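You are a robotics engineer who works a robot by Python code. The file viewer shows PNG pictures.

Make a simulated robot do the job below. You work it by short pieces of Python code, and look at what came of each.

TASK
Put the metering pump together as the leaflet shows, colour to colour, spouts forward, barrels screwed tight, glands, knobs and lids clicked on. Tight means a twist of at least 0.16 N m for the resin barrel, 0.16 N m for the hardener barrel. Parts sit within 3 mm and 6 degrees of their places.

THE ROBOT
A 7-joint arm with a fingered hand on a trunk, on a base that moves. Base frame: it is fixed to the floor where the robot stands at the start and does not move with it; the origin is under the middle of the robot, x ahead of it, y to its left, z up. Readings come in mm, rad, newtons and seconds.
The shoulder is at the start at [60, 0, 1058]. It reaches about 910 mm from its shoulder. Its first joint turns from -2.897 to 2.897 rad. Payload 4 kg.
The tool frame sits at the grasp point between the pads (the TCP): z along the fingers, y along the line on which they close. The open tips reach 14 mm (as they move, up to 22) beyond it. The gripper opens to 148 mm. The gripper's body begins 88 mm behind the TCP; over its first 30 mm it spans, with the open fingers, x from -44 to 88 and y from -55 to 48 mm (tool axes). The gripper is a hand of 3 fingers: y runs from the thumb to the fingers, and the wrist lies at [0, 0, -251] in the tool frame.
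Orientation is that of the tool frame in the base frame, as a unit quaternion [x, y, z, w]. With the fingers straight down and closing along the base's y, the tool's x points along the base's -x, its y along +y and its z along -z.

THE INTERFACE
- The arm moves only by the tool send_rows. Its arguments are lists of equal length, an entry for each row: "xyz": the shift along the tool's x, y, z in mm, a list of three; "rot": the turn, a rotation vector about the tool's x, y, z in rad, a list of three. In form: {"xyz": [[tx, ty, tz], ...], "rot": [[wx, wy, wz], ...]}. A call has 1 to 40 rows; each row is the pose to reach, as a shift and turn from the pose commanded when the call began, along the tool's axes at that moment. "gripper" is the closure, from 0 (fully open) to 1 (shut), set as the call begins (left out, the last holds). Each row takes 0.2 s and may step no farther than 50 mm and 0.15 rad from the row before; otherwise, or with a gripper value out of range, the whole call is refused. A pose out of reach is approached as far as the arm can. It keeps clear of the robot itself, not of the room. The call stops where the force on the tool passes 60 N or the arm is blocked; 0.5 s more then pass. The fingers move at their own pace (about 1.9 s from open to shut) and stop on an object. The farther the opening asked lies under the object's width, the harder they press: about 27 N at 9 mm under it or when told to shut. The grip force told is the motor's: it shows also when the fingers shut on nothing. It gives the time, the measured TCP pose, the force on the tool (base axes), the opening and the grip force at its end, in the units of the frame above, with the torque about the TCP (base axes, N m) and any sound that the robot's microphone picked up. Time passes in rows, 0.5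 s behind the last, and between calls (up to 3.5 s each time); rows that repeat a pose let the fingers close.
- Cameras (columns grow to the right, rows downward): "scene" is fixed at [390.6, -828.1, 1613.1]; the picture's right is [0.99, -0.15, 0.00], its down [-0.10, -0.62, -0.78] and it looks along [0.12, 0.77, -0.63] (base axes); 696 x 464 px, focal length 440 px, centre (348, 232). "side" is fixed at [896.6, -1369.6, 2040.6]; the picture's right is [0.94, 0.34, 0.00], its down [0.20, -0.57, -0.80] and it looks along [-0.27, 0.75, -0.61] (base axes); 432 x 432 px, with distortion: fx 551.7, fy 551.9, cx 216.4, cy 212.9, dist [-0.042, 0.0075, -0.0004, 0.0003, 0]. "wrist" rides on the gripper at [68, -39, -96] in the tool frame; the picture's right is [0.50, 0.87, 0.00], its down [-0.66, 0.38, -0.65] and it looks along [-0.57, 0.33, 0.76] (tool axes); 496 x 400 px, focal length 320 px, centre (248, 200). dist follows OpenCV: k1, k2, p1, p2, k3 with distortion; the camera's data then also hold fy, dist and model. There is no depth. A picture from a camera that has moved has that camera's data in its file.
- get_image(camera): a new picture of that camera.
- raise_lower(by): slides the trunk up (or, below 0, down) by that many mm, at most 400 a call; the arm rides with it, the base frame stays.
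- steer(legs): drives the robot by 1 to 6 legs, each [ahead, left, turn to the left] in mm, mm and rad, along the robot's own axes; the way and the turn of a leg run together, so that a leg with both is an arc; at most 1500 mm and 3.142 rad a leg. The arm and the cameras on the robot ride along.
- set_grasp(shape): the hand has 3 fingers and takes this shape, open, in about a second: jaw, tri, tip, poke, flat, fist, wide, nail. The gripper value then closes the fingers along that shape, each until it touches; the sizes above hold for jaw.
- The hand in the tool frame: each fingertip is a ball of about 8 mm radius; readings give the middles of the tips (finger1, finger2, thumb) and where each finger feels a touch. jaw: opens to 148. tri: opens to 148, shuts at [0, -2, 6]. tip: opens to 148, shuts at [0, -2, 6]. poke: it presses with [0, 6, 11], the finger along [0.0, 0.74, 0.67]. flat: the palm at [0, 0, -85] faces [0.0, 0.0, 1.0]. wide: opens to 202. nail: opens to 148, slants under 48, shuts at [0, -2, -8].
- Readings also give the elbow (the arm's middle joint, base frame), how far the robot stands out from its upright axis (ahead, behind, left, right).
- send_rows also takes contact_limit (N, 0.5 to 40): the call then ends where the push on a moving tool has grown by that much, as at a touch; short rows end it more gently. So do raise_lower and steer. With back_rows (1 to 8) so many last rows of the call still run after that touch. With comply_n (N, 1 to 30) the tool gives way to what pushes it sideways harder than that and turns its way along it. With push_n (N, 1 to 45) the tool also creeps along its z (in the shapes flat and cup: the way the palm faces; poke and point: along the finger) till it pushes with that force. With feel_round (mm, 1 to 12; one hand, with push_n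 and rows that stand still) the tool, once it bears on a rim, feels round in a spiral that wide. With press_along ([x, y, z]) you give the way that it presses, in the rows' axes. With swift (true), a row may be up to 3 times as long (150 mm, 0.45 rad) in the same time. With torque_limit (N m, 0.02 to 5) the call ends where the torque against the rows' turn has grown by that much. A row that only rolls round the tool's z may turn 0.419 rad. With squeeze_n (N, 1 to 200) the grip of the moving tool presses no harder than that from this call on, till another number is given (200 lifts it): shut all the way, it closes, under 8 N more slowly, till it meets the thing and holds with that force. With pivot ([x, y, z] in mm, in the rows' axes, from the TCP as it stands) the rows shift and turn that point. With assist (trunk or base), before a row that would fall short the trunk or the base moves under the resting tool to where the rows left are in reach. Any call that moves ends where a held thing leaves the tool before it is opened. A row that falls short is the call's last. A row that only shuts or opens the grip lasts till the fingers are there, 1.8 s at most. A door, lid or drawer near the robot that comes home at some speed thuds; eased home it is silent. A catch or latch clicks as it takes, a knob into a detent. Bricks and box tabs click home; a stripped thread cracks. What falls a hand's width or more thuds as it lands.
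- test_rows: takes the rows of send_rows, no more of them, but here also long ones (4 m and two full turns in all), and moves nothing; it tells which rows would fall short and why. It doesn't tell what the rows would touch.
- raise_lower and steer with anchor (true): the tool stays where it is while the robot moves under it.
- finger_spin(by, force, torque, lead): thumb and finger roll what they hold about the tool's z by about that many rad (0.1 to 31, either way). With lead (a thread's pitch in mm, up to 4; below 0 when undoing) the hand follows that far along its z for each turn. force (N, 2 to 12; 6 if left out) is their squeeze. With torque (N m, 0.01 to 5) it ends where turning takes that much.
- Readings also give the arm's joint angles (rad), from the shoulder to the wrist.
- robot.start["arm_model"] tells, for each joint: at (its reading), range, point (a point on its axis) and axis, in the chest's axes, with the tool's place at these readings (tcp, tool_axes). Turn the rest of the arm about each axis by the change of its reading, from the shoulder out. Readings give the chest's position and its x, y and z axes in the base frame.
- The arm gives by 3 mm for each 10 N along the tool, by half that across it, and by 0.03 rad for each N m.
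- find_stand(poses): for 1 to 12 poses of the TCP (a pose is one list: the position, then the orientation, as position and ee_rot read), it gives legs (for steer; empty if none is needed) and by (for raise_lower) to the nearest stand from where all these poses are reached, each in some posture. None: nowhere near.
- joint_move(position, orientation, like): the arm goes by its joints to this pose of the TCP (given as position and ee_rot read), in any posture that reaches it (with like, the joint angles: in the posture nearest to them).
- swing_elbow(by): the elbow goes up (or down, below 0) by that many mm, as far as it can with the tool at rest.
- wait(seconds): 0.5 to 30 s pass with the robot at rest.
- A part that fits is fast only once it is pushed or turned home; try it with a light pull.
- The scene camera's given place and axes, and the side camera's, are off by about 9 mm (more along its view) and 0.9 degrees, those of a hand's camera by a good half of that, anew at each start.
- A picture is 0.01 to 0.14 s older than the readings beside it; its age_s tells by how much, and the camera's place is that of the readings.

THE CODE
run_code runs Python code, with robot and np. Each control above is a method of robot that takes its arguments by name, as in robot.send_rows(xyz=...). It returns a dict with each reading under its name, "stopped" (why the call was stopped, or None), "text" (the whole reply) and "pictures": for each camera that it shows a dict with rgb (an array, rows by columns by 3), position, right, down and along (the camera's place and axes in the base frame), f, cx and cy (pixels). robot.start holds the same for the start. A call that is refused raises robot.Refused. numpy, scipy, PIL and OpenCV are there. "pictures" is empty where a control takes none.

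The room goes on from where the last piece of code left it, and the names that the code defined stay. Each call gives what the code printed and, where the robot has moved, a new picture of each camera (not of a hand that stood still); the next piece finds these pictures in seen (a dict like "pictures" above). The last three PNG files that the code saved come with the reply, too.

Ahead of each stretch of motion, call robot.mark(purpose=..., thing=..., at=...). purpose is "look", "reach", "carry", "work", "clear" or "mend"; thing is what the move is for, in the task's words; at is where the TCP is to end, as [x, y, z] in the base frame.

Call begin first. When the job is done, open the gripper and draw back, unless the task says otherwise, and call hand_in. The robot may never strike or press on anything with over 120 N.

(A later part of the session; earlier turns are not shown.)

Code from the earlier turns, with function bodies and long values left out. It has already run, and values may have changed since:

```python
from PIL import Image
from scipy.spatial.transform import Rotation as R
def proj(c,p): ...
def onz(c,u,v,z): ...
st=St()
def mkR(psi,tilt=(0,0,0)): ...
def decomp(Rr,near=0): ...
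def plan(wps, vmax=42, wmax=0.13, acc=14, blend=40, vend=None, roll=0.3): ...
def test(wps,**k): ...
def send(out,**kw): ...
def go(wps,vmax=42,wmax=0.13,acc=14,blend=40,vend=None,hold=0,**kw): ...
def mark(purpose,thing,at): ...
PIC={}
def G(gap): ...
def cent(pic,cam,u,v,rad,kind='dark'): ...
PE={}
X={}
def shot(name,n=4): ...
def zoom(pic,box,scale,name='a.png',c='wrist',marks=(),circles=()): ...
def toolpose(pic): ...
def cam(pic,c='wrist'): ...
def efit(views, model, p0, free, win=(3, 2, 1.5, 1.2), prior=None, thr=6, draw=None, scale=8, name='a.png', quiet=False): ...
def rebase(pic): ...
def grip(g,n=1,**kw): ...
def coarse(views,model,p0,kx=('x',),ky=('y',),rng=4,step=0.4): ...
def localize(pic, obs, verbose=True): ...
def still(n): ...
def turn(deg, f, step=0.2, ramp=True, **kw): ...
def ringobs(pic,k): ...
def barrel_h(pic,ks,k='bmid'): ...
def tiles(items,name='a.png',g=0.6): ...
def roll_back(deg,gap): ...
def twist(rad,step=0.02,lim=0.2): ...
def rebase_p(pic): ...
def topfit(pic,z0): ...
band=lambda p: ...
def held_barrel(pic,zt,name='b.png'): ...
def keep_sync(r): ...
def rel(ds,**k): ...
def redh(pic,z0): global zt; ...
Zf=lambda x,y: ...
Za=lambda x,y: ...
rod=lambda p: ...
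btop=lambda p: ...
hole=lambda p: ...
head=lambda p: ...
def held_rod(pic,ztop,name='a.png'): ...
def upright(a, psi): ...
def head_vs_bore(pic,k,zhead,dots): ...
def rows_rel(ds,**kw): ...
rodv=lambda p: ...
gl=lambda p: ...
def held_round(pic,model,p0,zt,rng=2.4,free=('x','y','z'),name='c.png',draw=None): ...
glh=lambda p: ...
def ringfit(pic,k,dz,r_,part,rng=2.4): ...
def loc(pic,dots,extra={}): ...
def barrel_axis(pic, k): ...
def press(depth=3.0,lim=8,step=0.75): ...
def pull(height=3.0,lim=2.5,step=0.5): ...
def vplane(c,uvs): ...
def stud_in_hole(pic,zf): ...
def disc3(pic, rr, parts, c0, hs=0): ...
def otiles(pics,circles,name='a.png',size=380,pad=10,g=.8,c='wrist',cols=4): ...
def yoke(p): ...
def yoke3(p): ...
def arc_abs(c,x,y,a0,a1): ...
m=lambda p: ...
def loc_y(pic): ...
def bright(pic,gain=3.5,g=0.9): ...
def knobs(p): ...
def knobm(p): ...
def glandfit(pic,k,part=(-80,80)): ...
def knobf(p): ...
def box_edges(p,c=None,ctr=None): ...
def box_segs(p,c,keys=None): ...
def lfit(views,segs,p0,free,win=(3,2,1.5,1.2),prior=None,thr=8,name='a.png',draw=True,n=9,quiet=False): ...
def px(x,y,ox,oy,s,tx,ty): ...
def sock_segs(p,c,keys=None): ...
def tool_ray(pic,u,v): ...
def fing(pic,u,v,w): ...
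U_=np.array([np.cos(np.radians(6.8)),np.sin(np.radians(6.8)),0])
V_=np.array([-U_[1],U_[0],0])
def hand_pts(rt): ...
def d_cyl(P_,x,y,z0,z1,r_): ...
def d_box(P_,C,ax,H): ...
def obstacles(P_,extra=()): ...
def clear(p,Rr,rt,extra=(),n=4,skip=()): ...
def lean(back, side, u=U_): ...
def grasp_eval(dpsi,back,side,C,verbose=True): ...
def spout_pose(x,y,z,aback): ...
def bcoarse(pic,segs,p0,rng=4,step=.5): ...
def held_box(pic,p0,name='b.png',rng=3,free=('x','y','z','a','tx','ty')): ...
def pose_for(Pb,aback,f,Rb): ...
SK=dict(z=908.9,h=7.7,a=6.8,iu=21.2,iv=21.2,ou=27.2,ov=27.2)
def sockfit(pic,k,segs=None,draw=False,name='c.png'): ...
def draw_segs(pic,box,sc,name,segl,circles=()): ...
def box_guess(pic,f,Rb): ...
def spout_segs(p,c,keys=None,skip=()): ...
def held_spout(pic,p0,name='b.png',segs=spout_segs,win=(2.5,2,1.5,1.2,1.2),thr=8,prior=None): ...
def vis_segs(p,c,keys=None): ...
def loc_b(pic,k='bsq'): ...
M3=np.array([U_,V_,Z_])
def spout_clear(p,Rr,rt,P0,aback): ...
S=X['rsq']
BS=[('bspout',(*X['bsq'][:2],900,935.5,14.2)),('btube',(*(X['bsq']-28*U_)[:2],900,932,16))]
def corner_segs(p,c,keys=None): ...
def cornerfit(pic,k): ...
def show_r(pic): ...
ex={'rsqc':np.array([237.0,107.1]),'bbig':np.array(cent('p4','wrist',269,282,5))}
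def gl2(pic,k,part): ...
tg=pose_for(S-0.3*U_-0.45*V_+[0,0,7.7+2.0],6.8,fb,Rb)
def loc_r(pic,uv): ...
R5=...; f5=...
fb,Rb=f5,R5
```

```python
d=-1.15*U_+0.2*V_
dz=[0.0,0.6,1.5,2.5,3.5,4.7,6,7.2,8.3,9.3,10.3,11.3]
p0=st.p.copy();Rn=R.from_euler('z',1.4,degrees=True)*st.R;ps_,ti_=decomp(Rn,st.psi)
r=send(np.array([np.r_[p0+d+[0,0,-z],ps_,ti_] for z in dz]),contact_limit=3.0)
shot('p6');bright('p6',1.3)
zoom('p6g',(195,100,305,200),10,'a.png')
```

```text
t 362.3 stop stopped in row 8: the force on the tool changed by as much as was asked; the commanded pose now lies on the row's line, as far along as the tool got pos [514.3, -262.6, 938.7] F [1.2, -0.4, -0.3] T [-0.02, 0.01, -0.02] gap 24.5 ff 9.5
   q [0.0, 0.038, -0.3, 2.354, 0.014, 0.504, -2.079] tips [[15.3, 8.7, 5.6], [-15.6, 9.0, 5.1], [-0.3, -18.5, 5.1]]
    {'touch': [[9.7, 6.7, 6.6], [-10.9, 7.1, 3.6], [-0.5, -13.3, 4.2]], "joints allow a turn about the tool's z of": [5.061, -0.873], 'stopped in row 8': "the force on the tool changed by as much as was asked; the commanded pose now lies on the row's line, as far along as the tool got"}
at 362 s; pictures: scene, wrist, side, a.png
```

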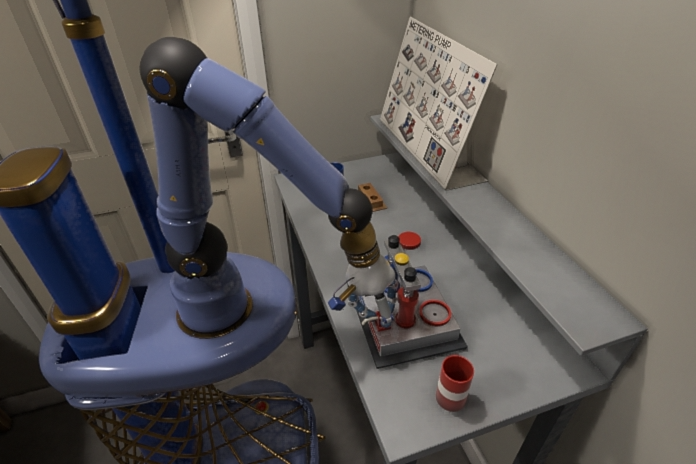

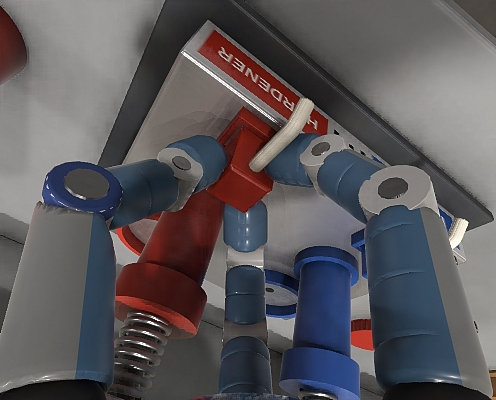

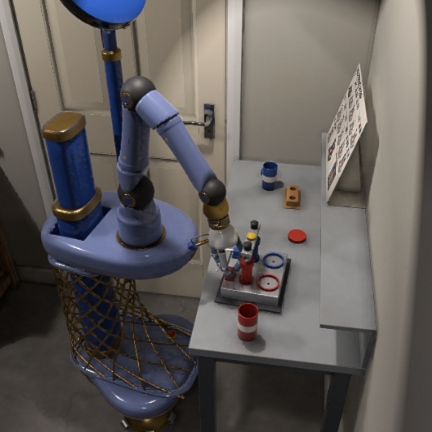

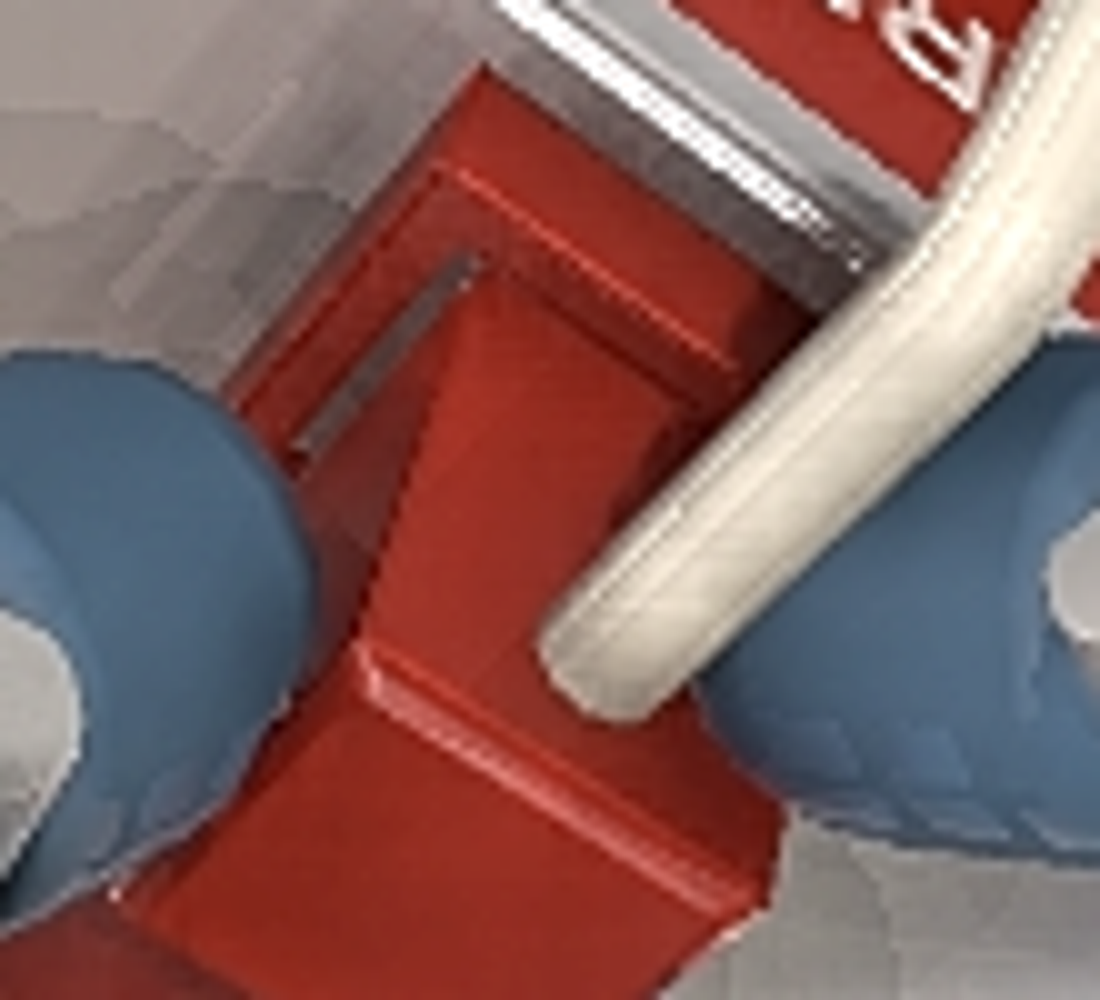

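```python
loc_r('p6',(243.5,106.2))
q6,f6,R6=held_spout('p6g',box_guess('p6',fb,Rb),'c.png',vis_segs,thr=10,win=(3,2.5,2,1.5,1.2),prior={'z':0.5,'tx':.03,'ty':.03})
print((np.array([q6['x'],q6['y'],q6['z']])-S)@M3.T)
c=cam('p6')
a=PIC['p6']['wrist']['rgb'][112:157,218:278].astype(float)
a=np.clip((a-[50,10,5])*[3,4.5,4.5],0,255).astype(np.uint8)
Image.fromarray(a).resize((1080,810),Image.BICUBIC).save('b.png')
for nm,uv in (('block corner',(488,263)),('block side edge',(316,462)),('block front edge',(680,402)),('sock inner corner',(462,247)),('sock inner side',(296,447)),('sock outer corner',(440,162)),('sock outer front',(730,368))):
    print(nm,(onz(c,195+uv[0]/10,100+uv[1]/10,916.6)-S)@M3.T)
```

```text
rgt 1.979955500467213 0.24993807544524316
bgt 1.8713191686822483 1.5881127333815925
p6 PE [ 0.28 -1.46 -0.71 -3.49 -1.92 -1.97] res [-0.26 -0.14 -0.38  0.33  0.31 -0.18  0.16  0.11] tool [ 515.43 -262.78  938.37]
{'x': 519.63, 'y': -264.7, 'z': 913.71, 'a': 6.81, 'tx': -0.004, 'ty': -0.06} n 162 med 0.14
grip centre in block frame [-1.65  1.67 19.96] f [ 1.71  0.35 25.02] tilt deg [-0.22 -3.42]
[1.77 1.05 4.75]
block corner [-10.91  -9.53   7.63]
block side edge [ 3.76 -9.45  7.63]
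block front edge [-10.83   0.91   7.63]
sock inner corner [-10.8  -10.83   7.63]
sock inner side [  3.69 -10.61   7.63]
sock outer corner [-13.67 -13.86   7.63]
sock outer front [-13.82   1.43   7.63]
at 362 s; pictures: c.png, b.png
```

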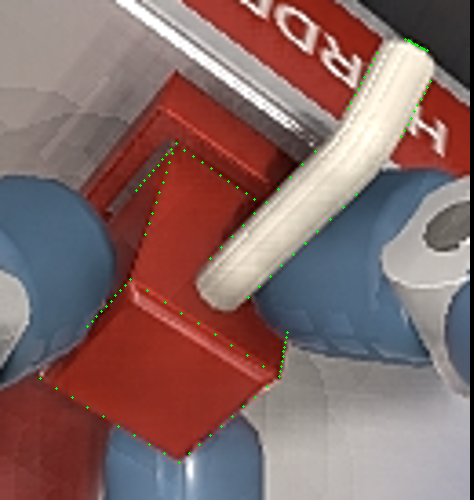

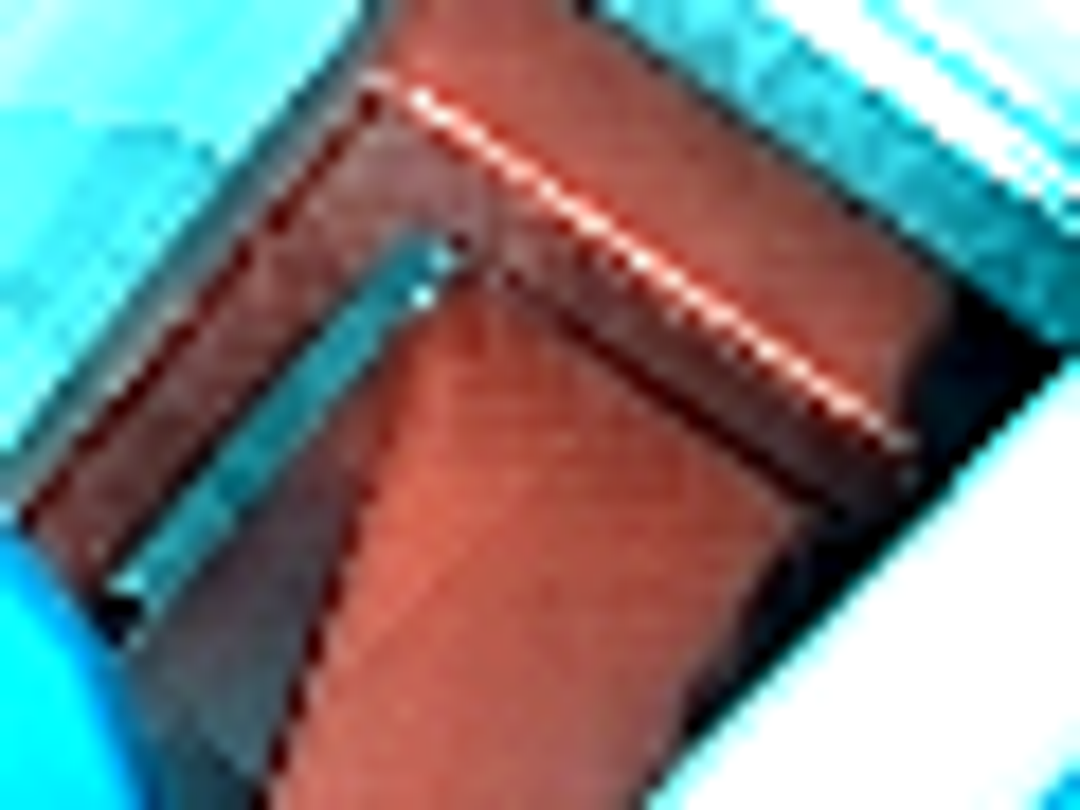

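```python
pa=st.R.inv().apply([0,0,-1.]).round(4).tolist()
path=[(0.1,-0.5),(0.3,-0.9),(0.4,-1.2),(0.4,-1.2),(0.4,-1.0)]+[(0.4,-1.0)]*6
r=rows_rel([a*U_+b*V_ for a,b in path],push_n=3,press_along=pa)
shot('p7');bright('p7',1.3)
zoom('p7g',(195,100,305,200),10,'a.png')
```

```text
t 364.7 stop None pos [515.1, -263.4, 932.4] F [-0.2, 0.4, 2.5] T [0.01, 0.05, -0.01] gap 24.6 ff 9.5
   q [0.005, 0.054, -0.3, 2.358, 0.026, 0.487, -2.094] tips [[15.3, 8.7, 5.6], [-15.6, 9.0, 5.1], [-0.3, -18.5, 5.1]]
    {'mean force': [0.21, 0.2, 2.56], 'touch': [[10.6, 7.6, 7.4], [-11.0, 6.7, 3.6], [-1.4, -12.8, 3.1]], "joints allow a turn about the tool's z of": [6.109, -0.873]}
at 365 s; pictures: scene, wrist, side, a.png
```

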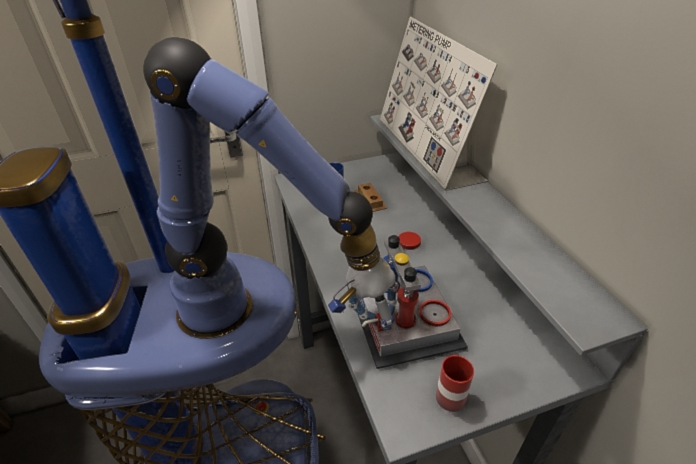

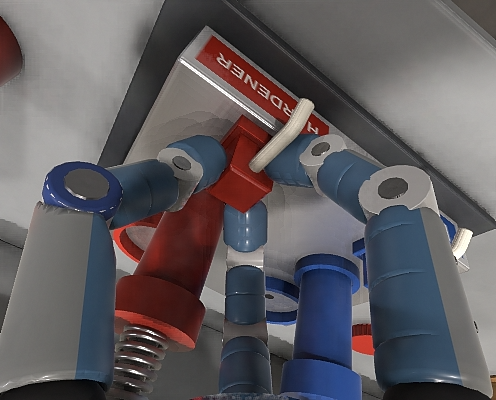

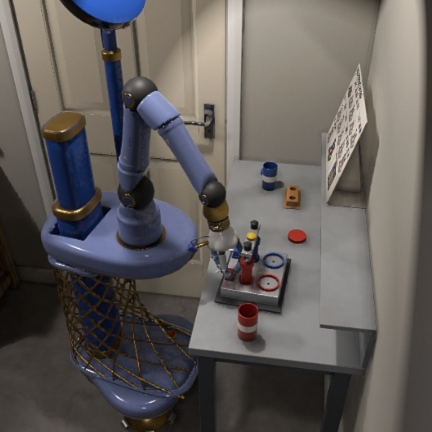

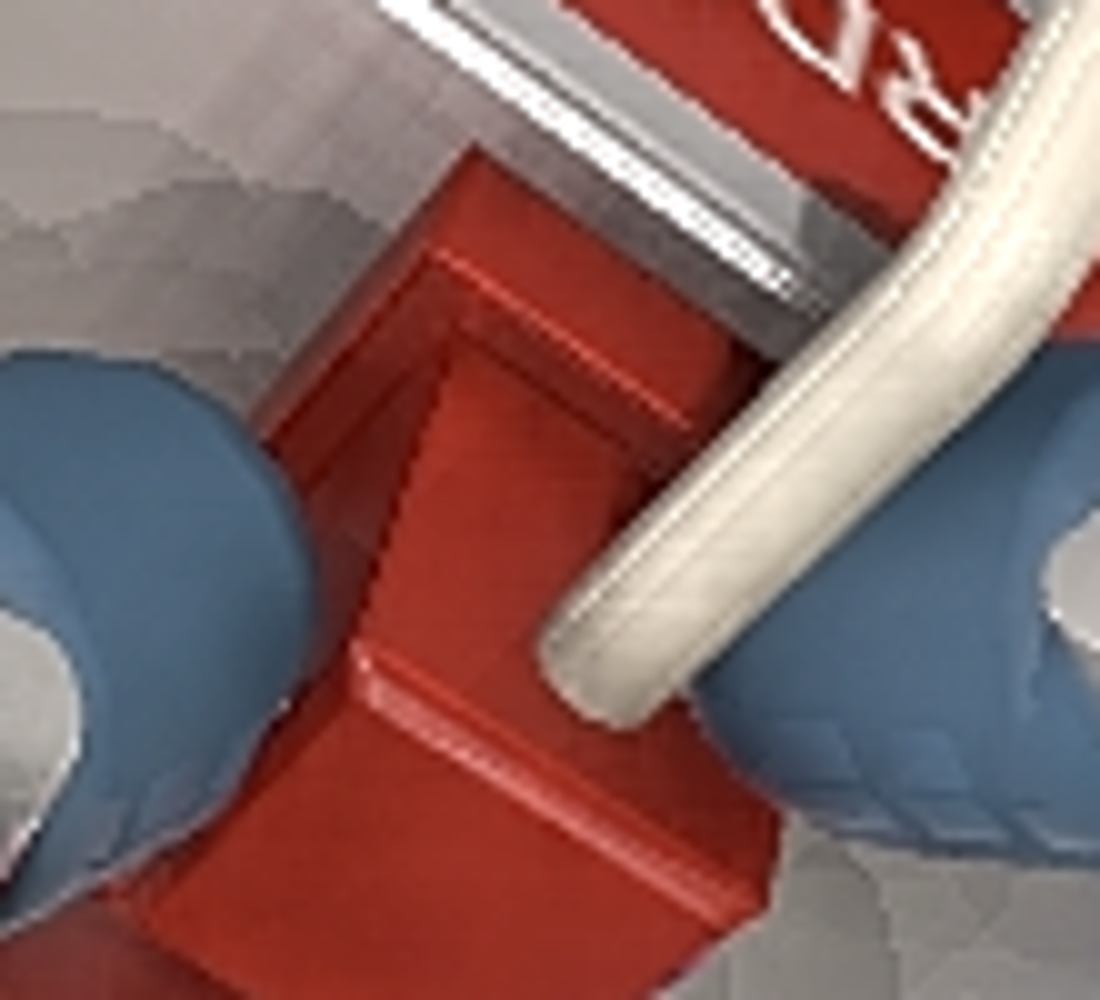

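```python
mark('clear','red spout',st.p-18*U_+4*V_+[0,0,34])
r=grip(G(40))
shot('p8');bright('p8',1.3)
zoom('p8g',(195,100,305,200),10,'a.png')
```

```text
t 366.1 stop None pos [515.8, -262.8, 932.6] F [-0.2, -0.3, -0.4] T [0.01, 0.02, -0.01] gap 40.5 ff 0.1
   q [0.005, 0.056, -0.3, 2.36, 0.028, 0.482, -2.094] tips [[26.1, 15.2, 5.9], [-23.1, 13.8, 5.8], [0.4, -27.8, 6.3]]
    {'mean force': [0.3, -0.05, 1.87], "joints allow a turn about the tool's z of": [6.109, -0.873]}
at 366 s; pictures: scene, wrist, side, a.png
```

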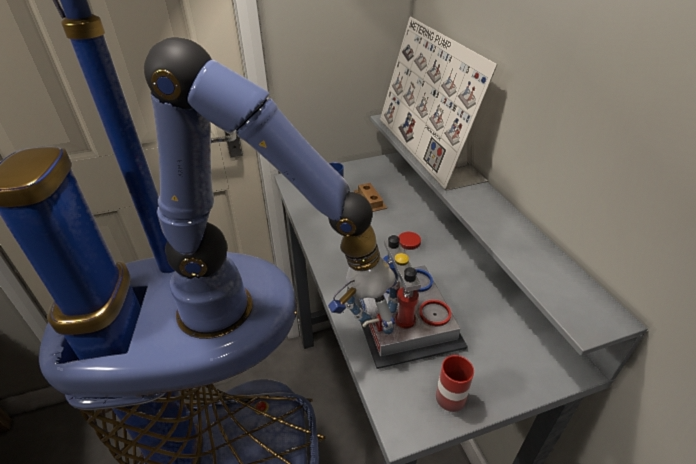

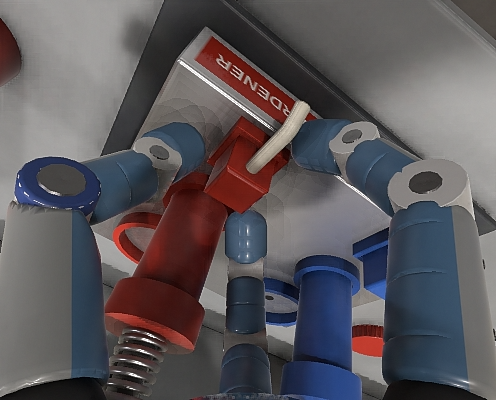

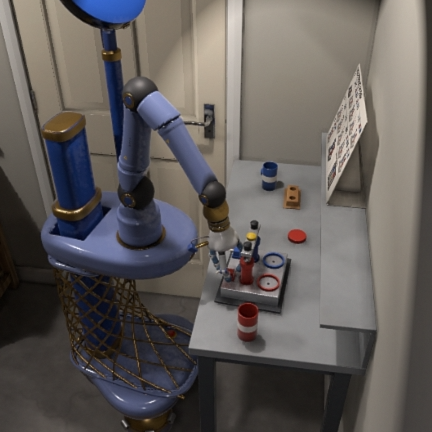

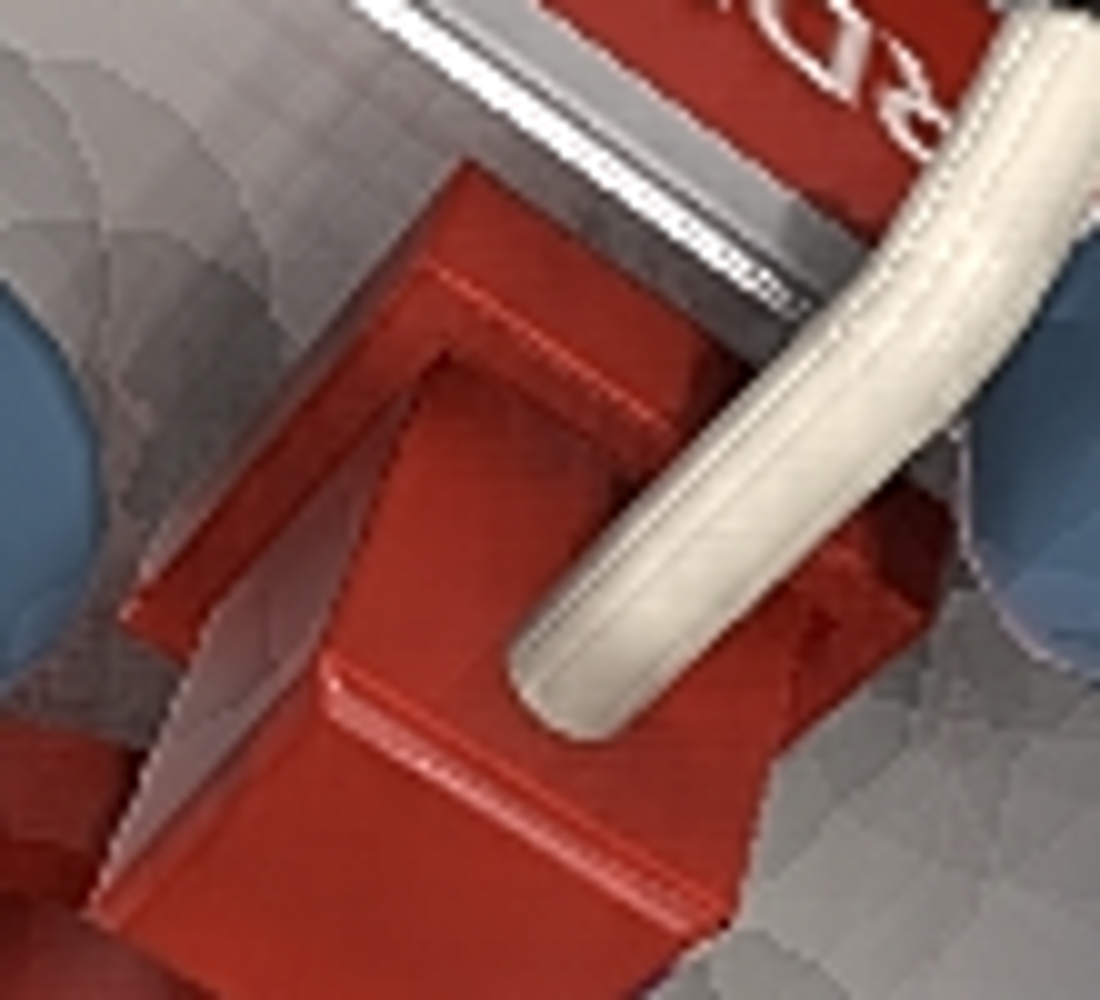

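```python
loc_r('p8',(241.6,115.5))
q,f_,R_=held_spout('p8g',dict(x=S[0],y=S[1],z=908.9,a=6.8,tx=0,ty=0,lu=20,lv=20,h=26.2),'c.png',lambda p,c,keys=None:{k:v for k,v in spout_segs(p,c,keys).items() if k not in((0,-1,-1),(1,-1,-1))},thr=10,win=(3,2.5,2,1.5,1.2),prior={'z':1.5,'tx':.03,'ty':.03})
print((np.array([q['x'],q['y'],q['z']])-S)@M3.T)
rebase('p8');p0=st.p.copy()
RT=np.array([619.2,-411.8,955.3])
OB=BS+[('rtank',(*RT[:2],860,955.5,26.6))]
psT=-75
wps=[(p0-2*U_+2*V_+[0,0,8],st.psi,st.tilt),(p0-10*U_+3*V_+[0,0,23],st.psi,st.tilt),(p0-34*U_-8*V_+[0,0,48],st.psi,st.tilt),([505,-375,1005],-25,st.tilt*0.3),([RT[0],RT[1],1015],psT,np.zeros(3)),([RT[0],RT[1],985],psT,np.zeros(3))]
out=test(wps,vend=6,acc=7,blend=[5,10,25,60,25])
for o in out: print(o[:4].round(0),clear(o[:3],mkR(o[3],o[4:]),28,OB,n=1),spout_clear(o[:3],mkR(o[3],o[4:]),28,S,6.8))
```

```text
rgt 2.250782497353498 0.5416814863538093
bgt 2.6347924846124897 2.404372325576162
p8 PE [-0.07 -0.41  0.53 -4.11 -0.89 -3.14] res [-0.18  0.03 -0.29  0.33  0.02 -0.2   0.35 -0.05] tool [ 515.51 -263.66  931.97]
{'x': 518.69, 'y': -266.28, 'z': 908.49, 'a': 7.9, 'tx': 0.005, 'ty': 0.012} n 146 med 0.19
grip centre in block frame [-1.89  2.61 18.6 ] f [ 2.56 -0.29 23.7 ] tilt deg [0.28 0.69]
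[ 0.65 -0.4  -0.48]
20 every row is in reach
fingertips at the last pose, as now bent (base frame): [[626.0, -383.0, 979.0], [638.0, -431.0, 979.0], [591.0, -419.0, 979.0]]
[ 514. -262.  938.   12.] [(6.2, 'yoke', 'f2')] ('tube', 4.3, 'f1', 'blk', 5.9, 'f2')
[ 508. -262.  950.   12.] [(5.3, 'yoke', 'f2')] ('tube', 8.0, 'f1', 'blk', 10.2, 'f2')
[ 496. -268.  966.   12.] [(11.2, 'yoke', 'f2')] ('tube', 19.0, 'f1', 'blk', 22.1, 'f2')
[ 485. -283.  981.    9.] [(21.7, 'rgland', 'f2')] ('tube', 36.2, 'f1', 'blk', 37.0, 'f2')
[ 488. -299.  986.    3.] [(17.4, 'yoke', 'f2')] ('tube', 41.8, 'f1', 'blk', 42.0, 'f2')
[ 492. -318.  991.   -4.] [(13.9, 'yoke', 'f2')] ('tube', 51.8, 'f1', 'blk', 53.5, 'f2')
[ 496. -337.  995.  -11.] [(28.6, 'yoke', 'f2')] ('tube', 64.9, 'f1', 'blk', 66.1, 'f1')
[ 501. -355. 1000.  -18.] [(51.5, 'yoke', 'f2')] ('tube', 79.4, 'f1', 'blk', 77.3, 'f1')
[ 509. -370. 1004.  -25.] [(72.0, 'rtank', 'f2')] ('tube', 90.7, 'f1', 'blk', 86.5, 'f1')
[ 522. -380. 1006.  -32.] [(60.6, 'rtank', 'f2')] ('tube', 99.0, 'f1', 'blk', 92.1, 'f1')
[ 537. -385. 1008.  -39.] [(50.1, 'rtank', 'f2')] ('tube', 104.9, 'f1', 'blk', 96.5, 'f1')
[ 554. -391. 1009.  -46.] [(43.9, 'rtank', 'f2')] ('tube', 113.0, 'f1', 'blk', 102.2, 'f1')
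[ 570. -396. 1011.  -53.] [(43.1, 'rtank', 'f2')] ('tube', 124.2, 'f1', 'blk', 110.6, 'f1')
[ 584. -400. 1012.  -59.] [(44.0, 'rtank', 'f2')] ('tube', 136.2, 'f1', 'blk', 120.8, 'f1')
[ 595. -404. 1013.  -65.] [(44.8, 'rtank', 'f2')] ('tube', 147.8, 'f1', 'blk', 131.4, 'f1')
[ 605. -407. 1014.  -69.] [(45.5, 'rtank', 'f2')] ('tube', 158.3, 'f1', 'blk', 141.1, 'f1')
[ 614. -410. 1013.  -73.] [(44.5, 'rtank', 'f1')] ('tube', 166.4, 'f1', 'blk', 148.7, 'f1')
[ 619. -412. 1001.  -75.] [(32.9, 'rtank', 'f2')] ('tube', 166.2, 'f1', 'blk', 147.9, 'f1')
[ 619. -412.  991.  -75.] [(22.3, 'rtank', 'f1')] ('tube', 162.3, 'f1', 'blk', 143.8, 'f1')
[ 619. -412.  985.  -75.] [(16.5, 'rtank', 'f1')] ('tube', 160.0, 'f1', 'blk', 141.4, 'f1')
at 366 s; pictures: scene, wrist, side, c.png
```

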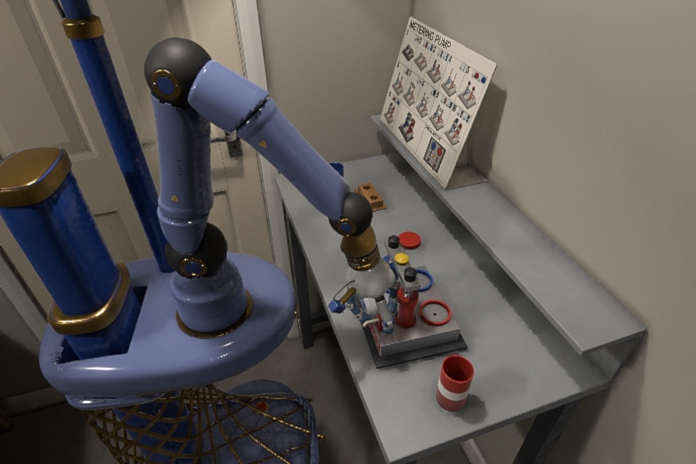

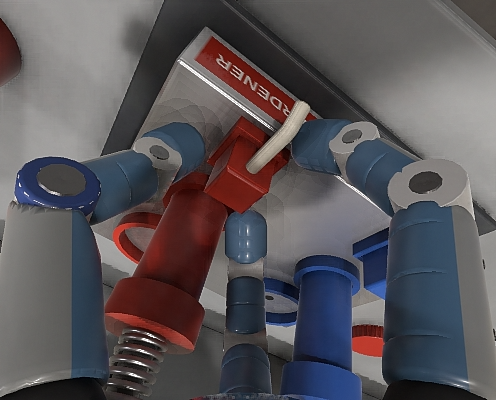

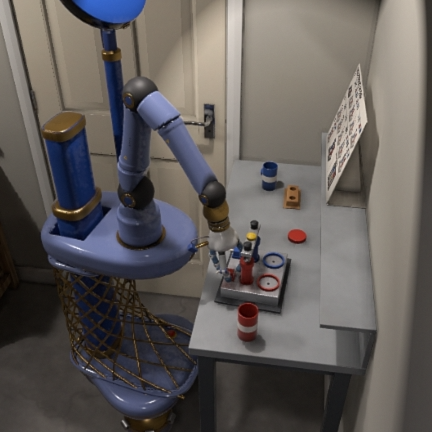

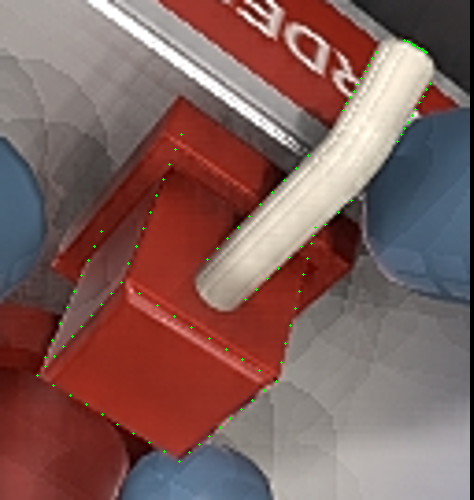

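```python
mark('reach','red tank',[RT[0],RT[1],949])
psT=-85
wps=[(p0-2.5*U_+2*V_+[0,0,8],st.psi,st.tilt),(p0-12*U_+3*V_+[0,0,23],st.psi,st.tilt),(p0-42*U_-8*V_+[0,0,46],st.psi,st.tilt),([500,-378,1005],-28,st.tilt*0.35),([RT[0],RT[1],1012],psT,np.zeros(3)),([RT[0],RT[1],988],psT,np.zeros(3))]
out=plan(wps,vend=6,acc=7,blend=[5,10,25,60,25],wmax=0.14)
print(min(clear(o[:3],mkR(o[3],o[4:]),28,OB,n=1)[0] for o in out[3:]),len(out))
r=go(wps,vend=6,acc=7,blend=[5,10,25,60,25],wmax=0.14)
shot('q1')
zoom('q1',(110,0,390,280),4,'a.png',circles=[(*RT,26.5),(*RT[:2],860,26.5)])
```

```text
(19.5, 'rtank', 'th') 20
t 370.6 stop None pos [617.4, -410.4, 987.7] F [-1.0, 0.8, 1.0] T [0.01, -0.01, -0.02] gap 39.8 ff 0.1
   q [0.154, 0.583, -0.548, 1.443, 0.309, 1.206, -0.824] tips [[24.6, 13.4, 5.7], [-23.1, 13.8, 5.8], [0.4, -27.8, 6.3]]
    {"joints allow a turn about the tool's z of": [4.363, -2.443]}
at 371 s; pictures: scene, wrist, side, a.png
```

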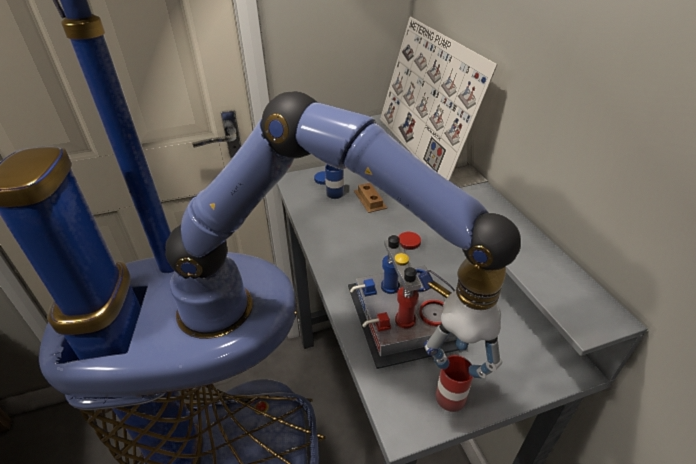

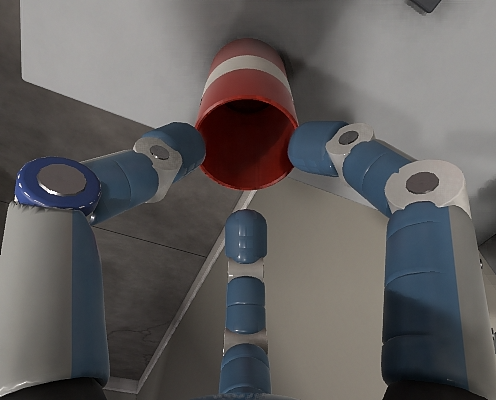

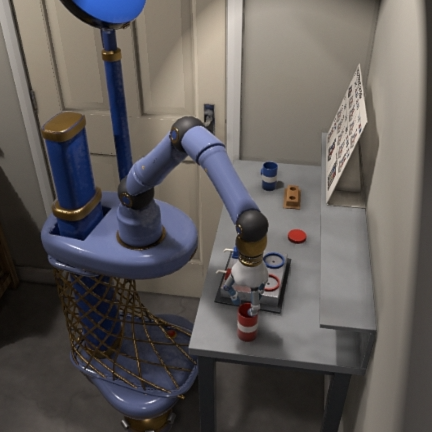

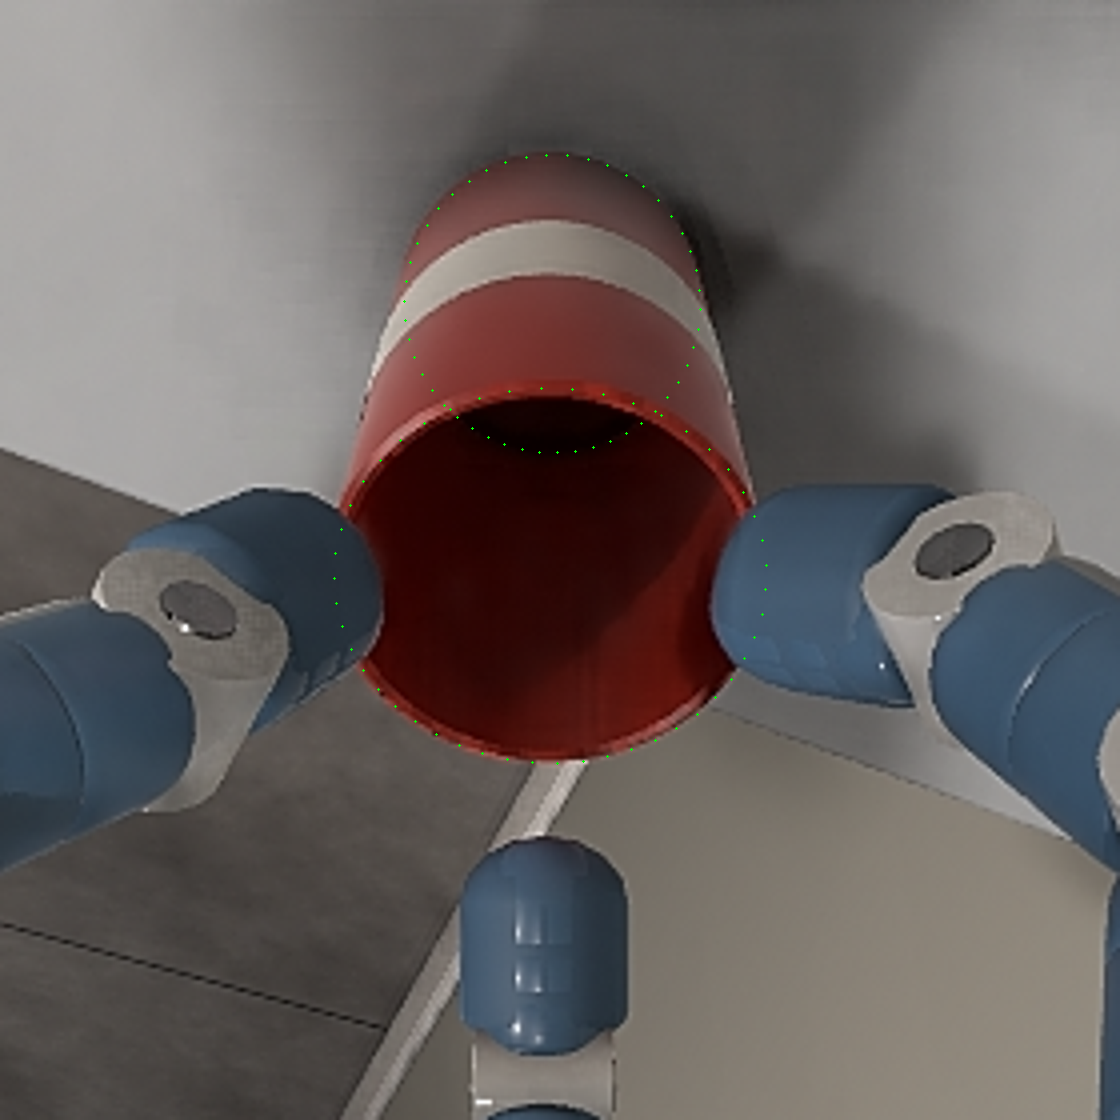

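```python
bright('q1',1.5)
def tankm(p):
    x,y,z=p['x'],p['y'],p['z']   # z = foot
    tx,ty=p.get('sx',0),p.get('sy',0)
    C=lambda h:(x+tx*h/95,y+ty*h/95,z+h)
    return [(*C(0),p['r'],(-60,60)),(*C(p['b0']),p['rb'],(-65,65)),(*C(p['b1']),p['rb'],(-65,65)),(*C(p['h']),p['r'],(-62,62)),(*C(p['h']),p['ri'],(-55,55)),(*C(p['h']),p['r'],(125,235))]
qt=efit(['q1g'],tankm,dict(x=RT[0],y=RT[1],z=860,r=26.5,rb=26.7,ri=24.5,b0=35,b1=60,h=95.3),['x','y','r','rb','ri','b0','b1','h'],win=(3,2,1.5,1.2,1.2),name='a.png')
print(toolpose('q1')[0])
```

```text
{'x': 617.84, 'y': -410.62, 'r': 25.39, 'rb': 26.9, 'ri': 25.19, 'b0': 42.82, 'b1': 64.72, 'h': 98.65} n 97 med 0.23
[ 618.06 -411.08  987.5 ]
at 371 s; pictures: a.png
```

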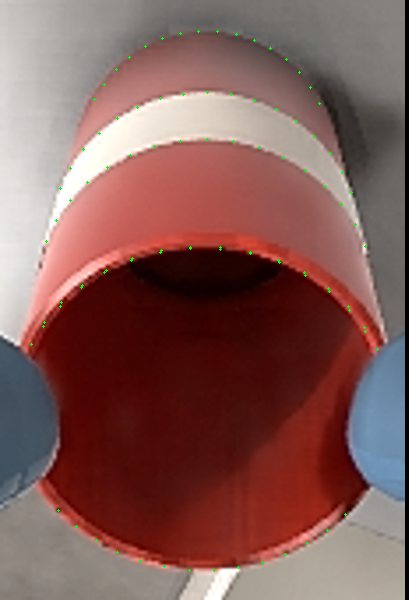

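```python
def tankm(p):
    x,y,z=p['x'],p['y'],p['z']   # z = foot
    tx,ty=p.get('sx',0),p.get('sy',0)
    C=lambda h:(x+tx*h/95,y+ty*h/95,z+h)
    return [(*C(0),p['r'],(-68,68)),(*C(p['b0']),p['rb'],(-68,68)),(*C(p['b1']),p['rb'],(-68,68)),(*C(p['h']),p['ri'],(-55,55)),(*C(p['h']),p['r'],(125,235))]
qt=efit(['q1g'],tankm,dict(x=619,y=-411.8,z=860,r=26.5,rb=26.8,ri=24.6,b0=40,b1=62,h=95.5),['x','y','r','rb','ri','b0','b1','h'],win=(3,2,1.5,1.2,1.2),name='a.png')
L=[]
for n,P_ in PIC.items():
    if n.endswith('g') or 'wrist' not in P_: continue
    c=cam(n);p=RT-[0,0,20];dd=(p-c['position'])@c['along']
    if dd>0:
        u_=proj(c,p)
        if 25<u_[0]<471 and 25<u_[1]<375: L.append((round(dd),n,n in PE,u_.round(0).tolist()))
print(sorted(L)[:24])
```

```text
{'x': 619.07, 'y': -412.32, 'r': 27.34, 'rb': 27.68, 'ri': 25.17, 'b0': 38.36, 'b1': 61.0, 'h': 93.4} n 85 med 0.12
[(53, 'k2', False, [256.0, 38.0]), (153, 'd2', False, [123.0, 273.0]), (173, 'q1', False, [248.0, 130.0]), (182, 'c1', True, [389.0, 329.0]), (184, 'd1', True, [139.0, 218.0]), (208, 'c4', False, [84.0, 333.0]), (224, 'i4', True, [27.0, 154.0]), (227, 'c3', True, [96.0, 303.0]), (234, 'k3', True, [26.0, 68.0]), (243, 'f4', False, [38.0, 114.0]), (254, 'f3', True, [44.0, 111.0]), (255, 'i3', True, [51.0, 123.0]), (255, 'j0', False, [212.0, 102.0]), (304, 'h4', True, [37.0, 265.0]), (307, 'd8', True, [380.0, 344.0]), (319, 'm3', True, [32.0, 215.0]), (330, 'h3', True, [55.0, 234.0]), (330, 'l6', True, [169.0, 275.0]), (347, 'l5', True, [173.0, 258.0]), (354, 'l4', True, [178.0, 252.0]), (467, 's1', True, [62.0, 213.0]), (506, 'start', True, [31.0, 240.0])]
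at 371 s; pictures: a.png
```

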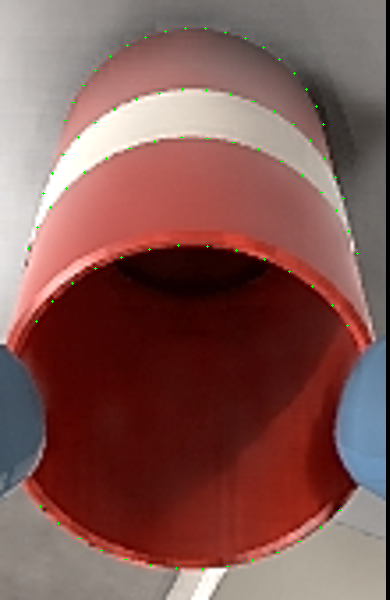

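```python
def tankv(p):
    x,y,z=p['x'],p['y'],860
    return [(x,y,z,p['r'],(-75,75)),(x,y,z+p['b0'],p['rb'],(-75,75)),(x,y,z+p['b1'],p['rb'],(-75,75)),(x,y,z+p['h'],p['ri'],(-70,70)),(x,y,z+p['h'],p['r'],(100,260))]
qv=efit(['d1','i3','f3','l6'],tankv,dict(x=619,y=-412,r=26.8,rb=27.1,ri=24.8,b0=39,b1=62,h=95),['x','y','r','rb','ri','b0','b1','h'],win=(2.5,2,1.5,1.2,1.2),name='b.png')
qv2=efit(['d1','i3','f3','l6','q1g'],tankv,qv,['x','y','r','rb','ri','b0','b1','h'],win=(2,1.5,1.2,1.2),draw=False)
```

```text
{'x': 619.14, 'y': -411.95, 'r': 25.78, 'rb': 26.92, 'ri': 24.5, 'b0': 39.38, 'b1': 61.46, 'h': 94.19} n 247 med 0.25
{'x': 618.23, 'y': -411.02, 'r': 25.92, 'rb': 27.12, 'ri': 24.38, 'b0': 41.77, 'b1': 63.95, 'h': 95.35} n 324 med 0.3
at 371 s; pictures: none, as the robot has not moved
```

```python
rebase_p('q1')
r=go([([618.9,-412.0,950.5],)],acc=4.5,vend=3,gripper=G(70))
r=grip(G(38),squeeze_n=14)
shot('q2');bright('q2',1.5)
TK=dict(r=26.7,rb=27.05,ri=24.65,b0=39.4,b1=61.7,h=94.5)
def tankh(p):
    x,y,z=p['x'],p['y'],p['z']   # z = foot
    C=lambda h:(x+p['sx']*h/95,y+p['sy']*h/95,z+h)
    return [(*C(0),p['r'],(-62,62)),(*C(p['b0']),p['rb'],(-55,55)),(*C(p['b1']),p['rb'],(-45,45)),(*C(p['h']),p['ri'],(-50,50)),(*C(p['h']),p['ri'],(75,135)),(*C(p['h']),p['ri'],(225,285)),(*C(p['h']),p['r'],(95,265))]
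tp,Rr=toolpose('q2')
q=coarse(['q2g'],tankh,dict(TK,x=tp[0],y=tp[1],z=860,sx=0,sy=0),rng=2.4)
q=efit(['q2g'],tankh,q,['x','y','z','sx','sy'],win=(2.5,2,1.5,1.2,1.2),name='a.png');print(tp)
```

```text
t 372.0 stop None pos [619.9, -411.8, 950.8] F [0.2, 0.5, 1.2] T [0.05, 0.02, 0.0] gap 69.3 ff 0.1
   q [0.164, 0.623, -0.525, 1.494, 0.33, 1.117, -0.838] tips [[36.5, 20.9, 6.2], [-37.1, 20.9, 5.5], [0.3, -43.7, 5.9]]
    {"joints allow a turn about the tool's z of": [4.363, -3.142]}
t 373.2 stop None pos [620.0, -411.8, 950.9] F [-0.6, 0.2, 0.5] T [0.01, -0.02, 0.01] gap 49.6 ff 14.2
   q [0.164, 0.623, -0.525, 1.494, 0.33, 1.117, -0.838] tips [[27.1, 15.9, 5.0], [-27.2, 16.1, 4.7], [0.5, -30.9, 5.3]]
    {'mean force': [0.09, 0.13, -0.06], 'touch': [[23.3, 13.1, 5.2], [-22.9, 12.7, 5.2], [0.4, -26.1, 5.4]], "joints allow a turn about the tool's z of": [4.363, -3.142]}
{'x': 621.72, 'y': -411.58, 'z': 861.42, 'sx': -0.95, 'sy': 0.48} n 78 med 0.22
[ 620.64 -410.97  951.92]
at 373 s; pictures: scene, wrist, side, a.png
```

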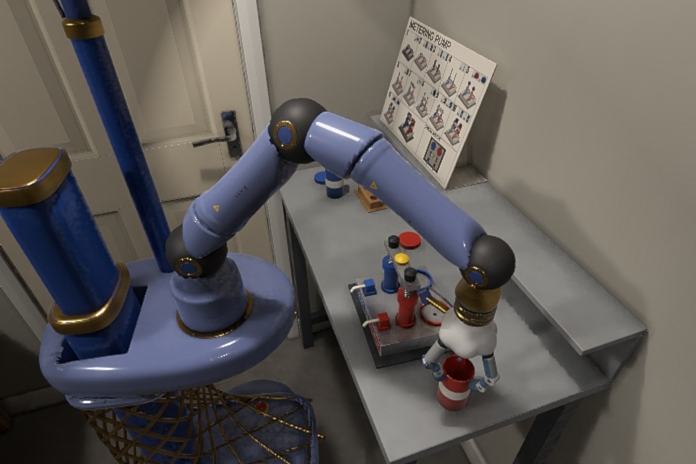

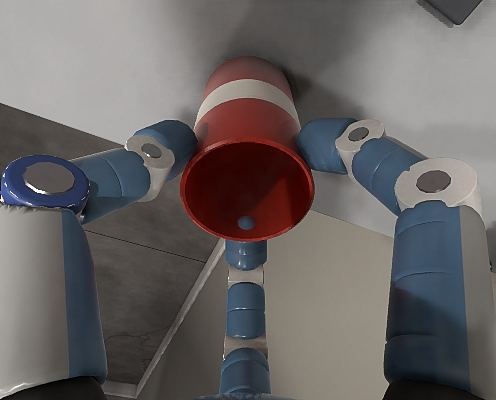

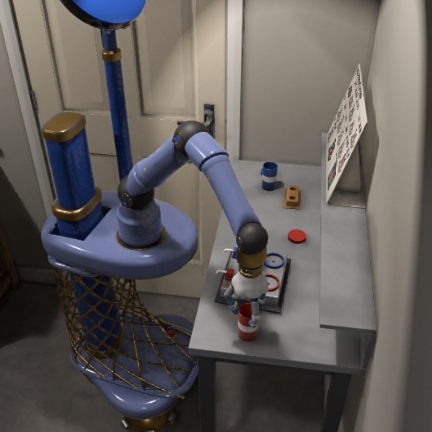

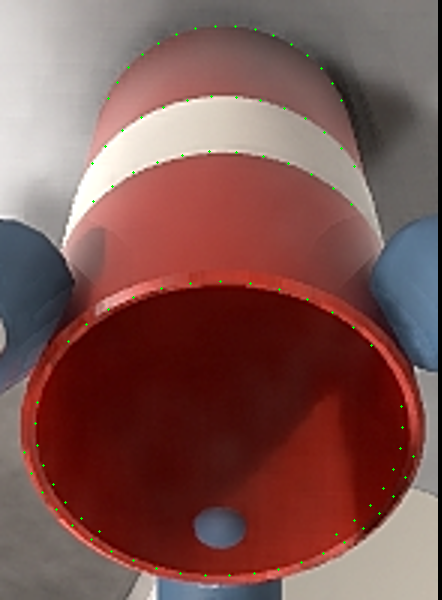

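```python
RB=X['rbig'];psR=-143
rebase_p('q2'); st.p=(st.p+np.array(st.last['position']))/2
p0=st.p.copy()
wps=[(p0+[0,0,78],-100),([RB[0]+8,RB[1]-35,1034],psR+4),([RB[0],RB[1],1030],psR),([RB[0],RB[1],1013.5],psR)]
out=test(wps,vend=4,blend=[30,25,10])
for o in out: print(o[:4].round(0),clear(o[:3],mkR(o[3],o[4:]),31.5,n=2))
for z in (1013,999): print(z,clear([RB[0],RB[1],z],mkR(psR),31.5,n=2),clear([RB[0],RB[1],z],mkR(psR),41,n=2))
```

```text
12 every row is in reach
fingertips at the last pose, as now bent (base frame): [[660.0, -250.0, 1008.0], [616.0, -282.0, 1008.0], [610.0, -229.0, 1009.0]]
[ 620. -411.  964.  -87.] [(52.4, 'rknob', 'cam'), (53.7, 'yoke', 'cam')]
[ 620. -411.  988.  -92.] [(59.9, 'rknob', 'cam'), (67.9, 'yoke', 'cam')]
[ 621. -408. 1020.  -99.] [(78.1, 'rknob', 'cam'), (91.1, 'yoke', 'cam')]
[ 623. -392. 1030. -106.] [(79.8, 'rknob', 'cam'), (89.4, 'yoke', 'th')]
[ 626. -369. 1031. -113.] [(62.6, 'yoke', 'th'), (67.6, 'rknob', 'th')]
[ 629. -347. 1032. -120.] [(36.7, 'yoke', 'th'), (41.7, 'rknob', 'th')]
[ 632. -324. 1033. -127.] [(15.4, 'yoke', 'th'), (20.4, 'rknob', 'th')]
[ 635. -302. 1033. -134.] [(12.3, 'rknob', 'th'), (15.3, 'yoke', 'th')]
[ 635. -277. 1033. -140.] [(19.9, 'yoke', 'th'), (20.0, 'rknob', 'th')]
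[ 630. -256. 1029. -143.] [(15.8, 'button', 'th'), (18.0, 'yoke', 'th')]
[ 629. -252. 1017. -143.] [(12.8, 'button', 'th'), (15.1, 'yoke', 'th')]
[ 629. -252. 1014. -143.] [(12.2, 'button', 'th'), (14.6, 'yoke', 'th')]
1013 [(12.1, 'button', 'th'), (14.4, 'yoke', 'th')] [(9.0, 'button', 'th'), (10.2, 'yoke', 'th')]
999 [(10.1, 'button', 'th'), (12.3, 'yoke', 'th')] [(7.8, 'button', 'th'), (8.8, 'yoke', 'th')]
at 373 s; pictures: scene, wrist, side
```

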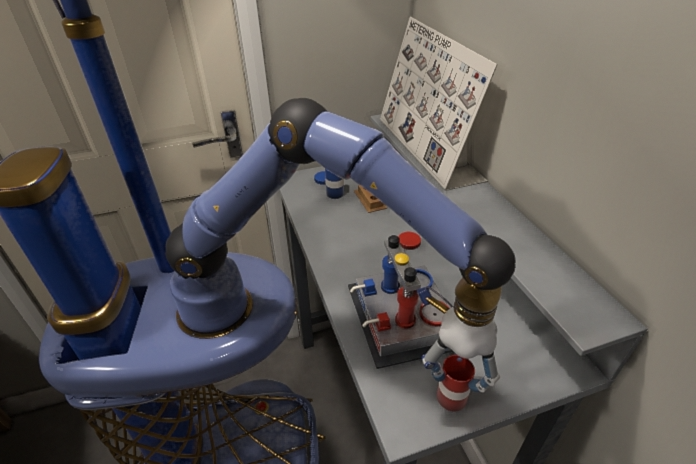

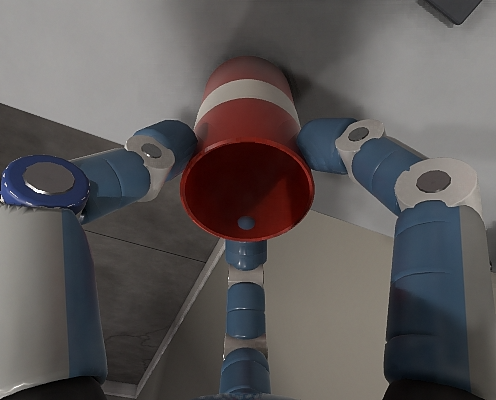

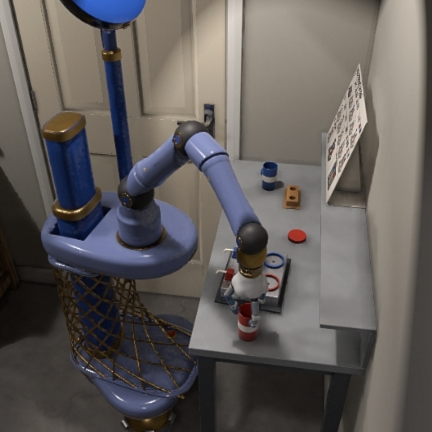

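```python
mark('carry','red tank',[RB[0],RB[1],999.5])
psR=-146
wps=[(p0+[2,0,78],-101),([RB[0]+16,RB[1]-40,1034],psR+4),([RB[0]+1,RB[1],1028],psR),([RB[0],RB[1],1013],psR)]
r=go(wps,vend=4,blend=[30,25,9])
shot('q3')
Image.fromarray(PIC['q3']['wrist']['rgb']).resize((992,800),Image.BICUBIC).save('a.png')
zoom('q3',(170,20,330,140),7,'b.png',circles=[(*RB[:2],917.4,27.2),(*RB[:2],917.4,31.6)])
```

```text
t 376.2 stop None pos [628.5, -253.0, 1013.1] F [-0.1, -0.3, -1.1] T [-0.02, -0.05, 0.03] gap 49.5 ff 14.0
   q [-0.386, 0.476, -0.81, 1.613, 0.365, 1.213, 0.48] tips [[27.1, 15.9, 5.0], [-27.2, 16.1, 4.7], [0.5, -30.9, 5.3]]
    {'touch': [[22.8, 12.6, 5.0], [-22.5, 12.5, 4.6], [-0.3, -26.0, 5.2]], "joints allow a turn about the tool's z of": [2.967, -3.84]}
at 376 s; pictures: scene, wrist, side, a.png, b.png
```

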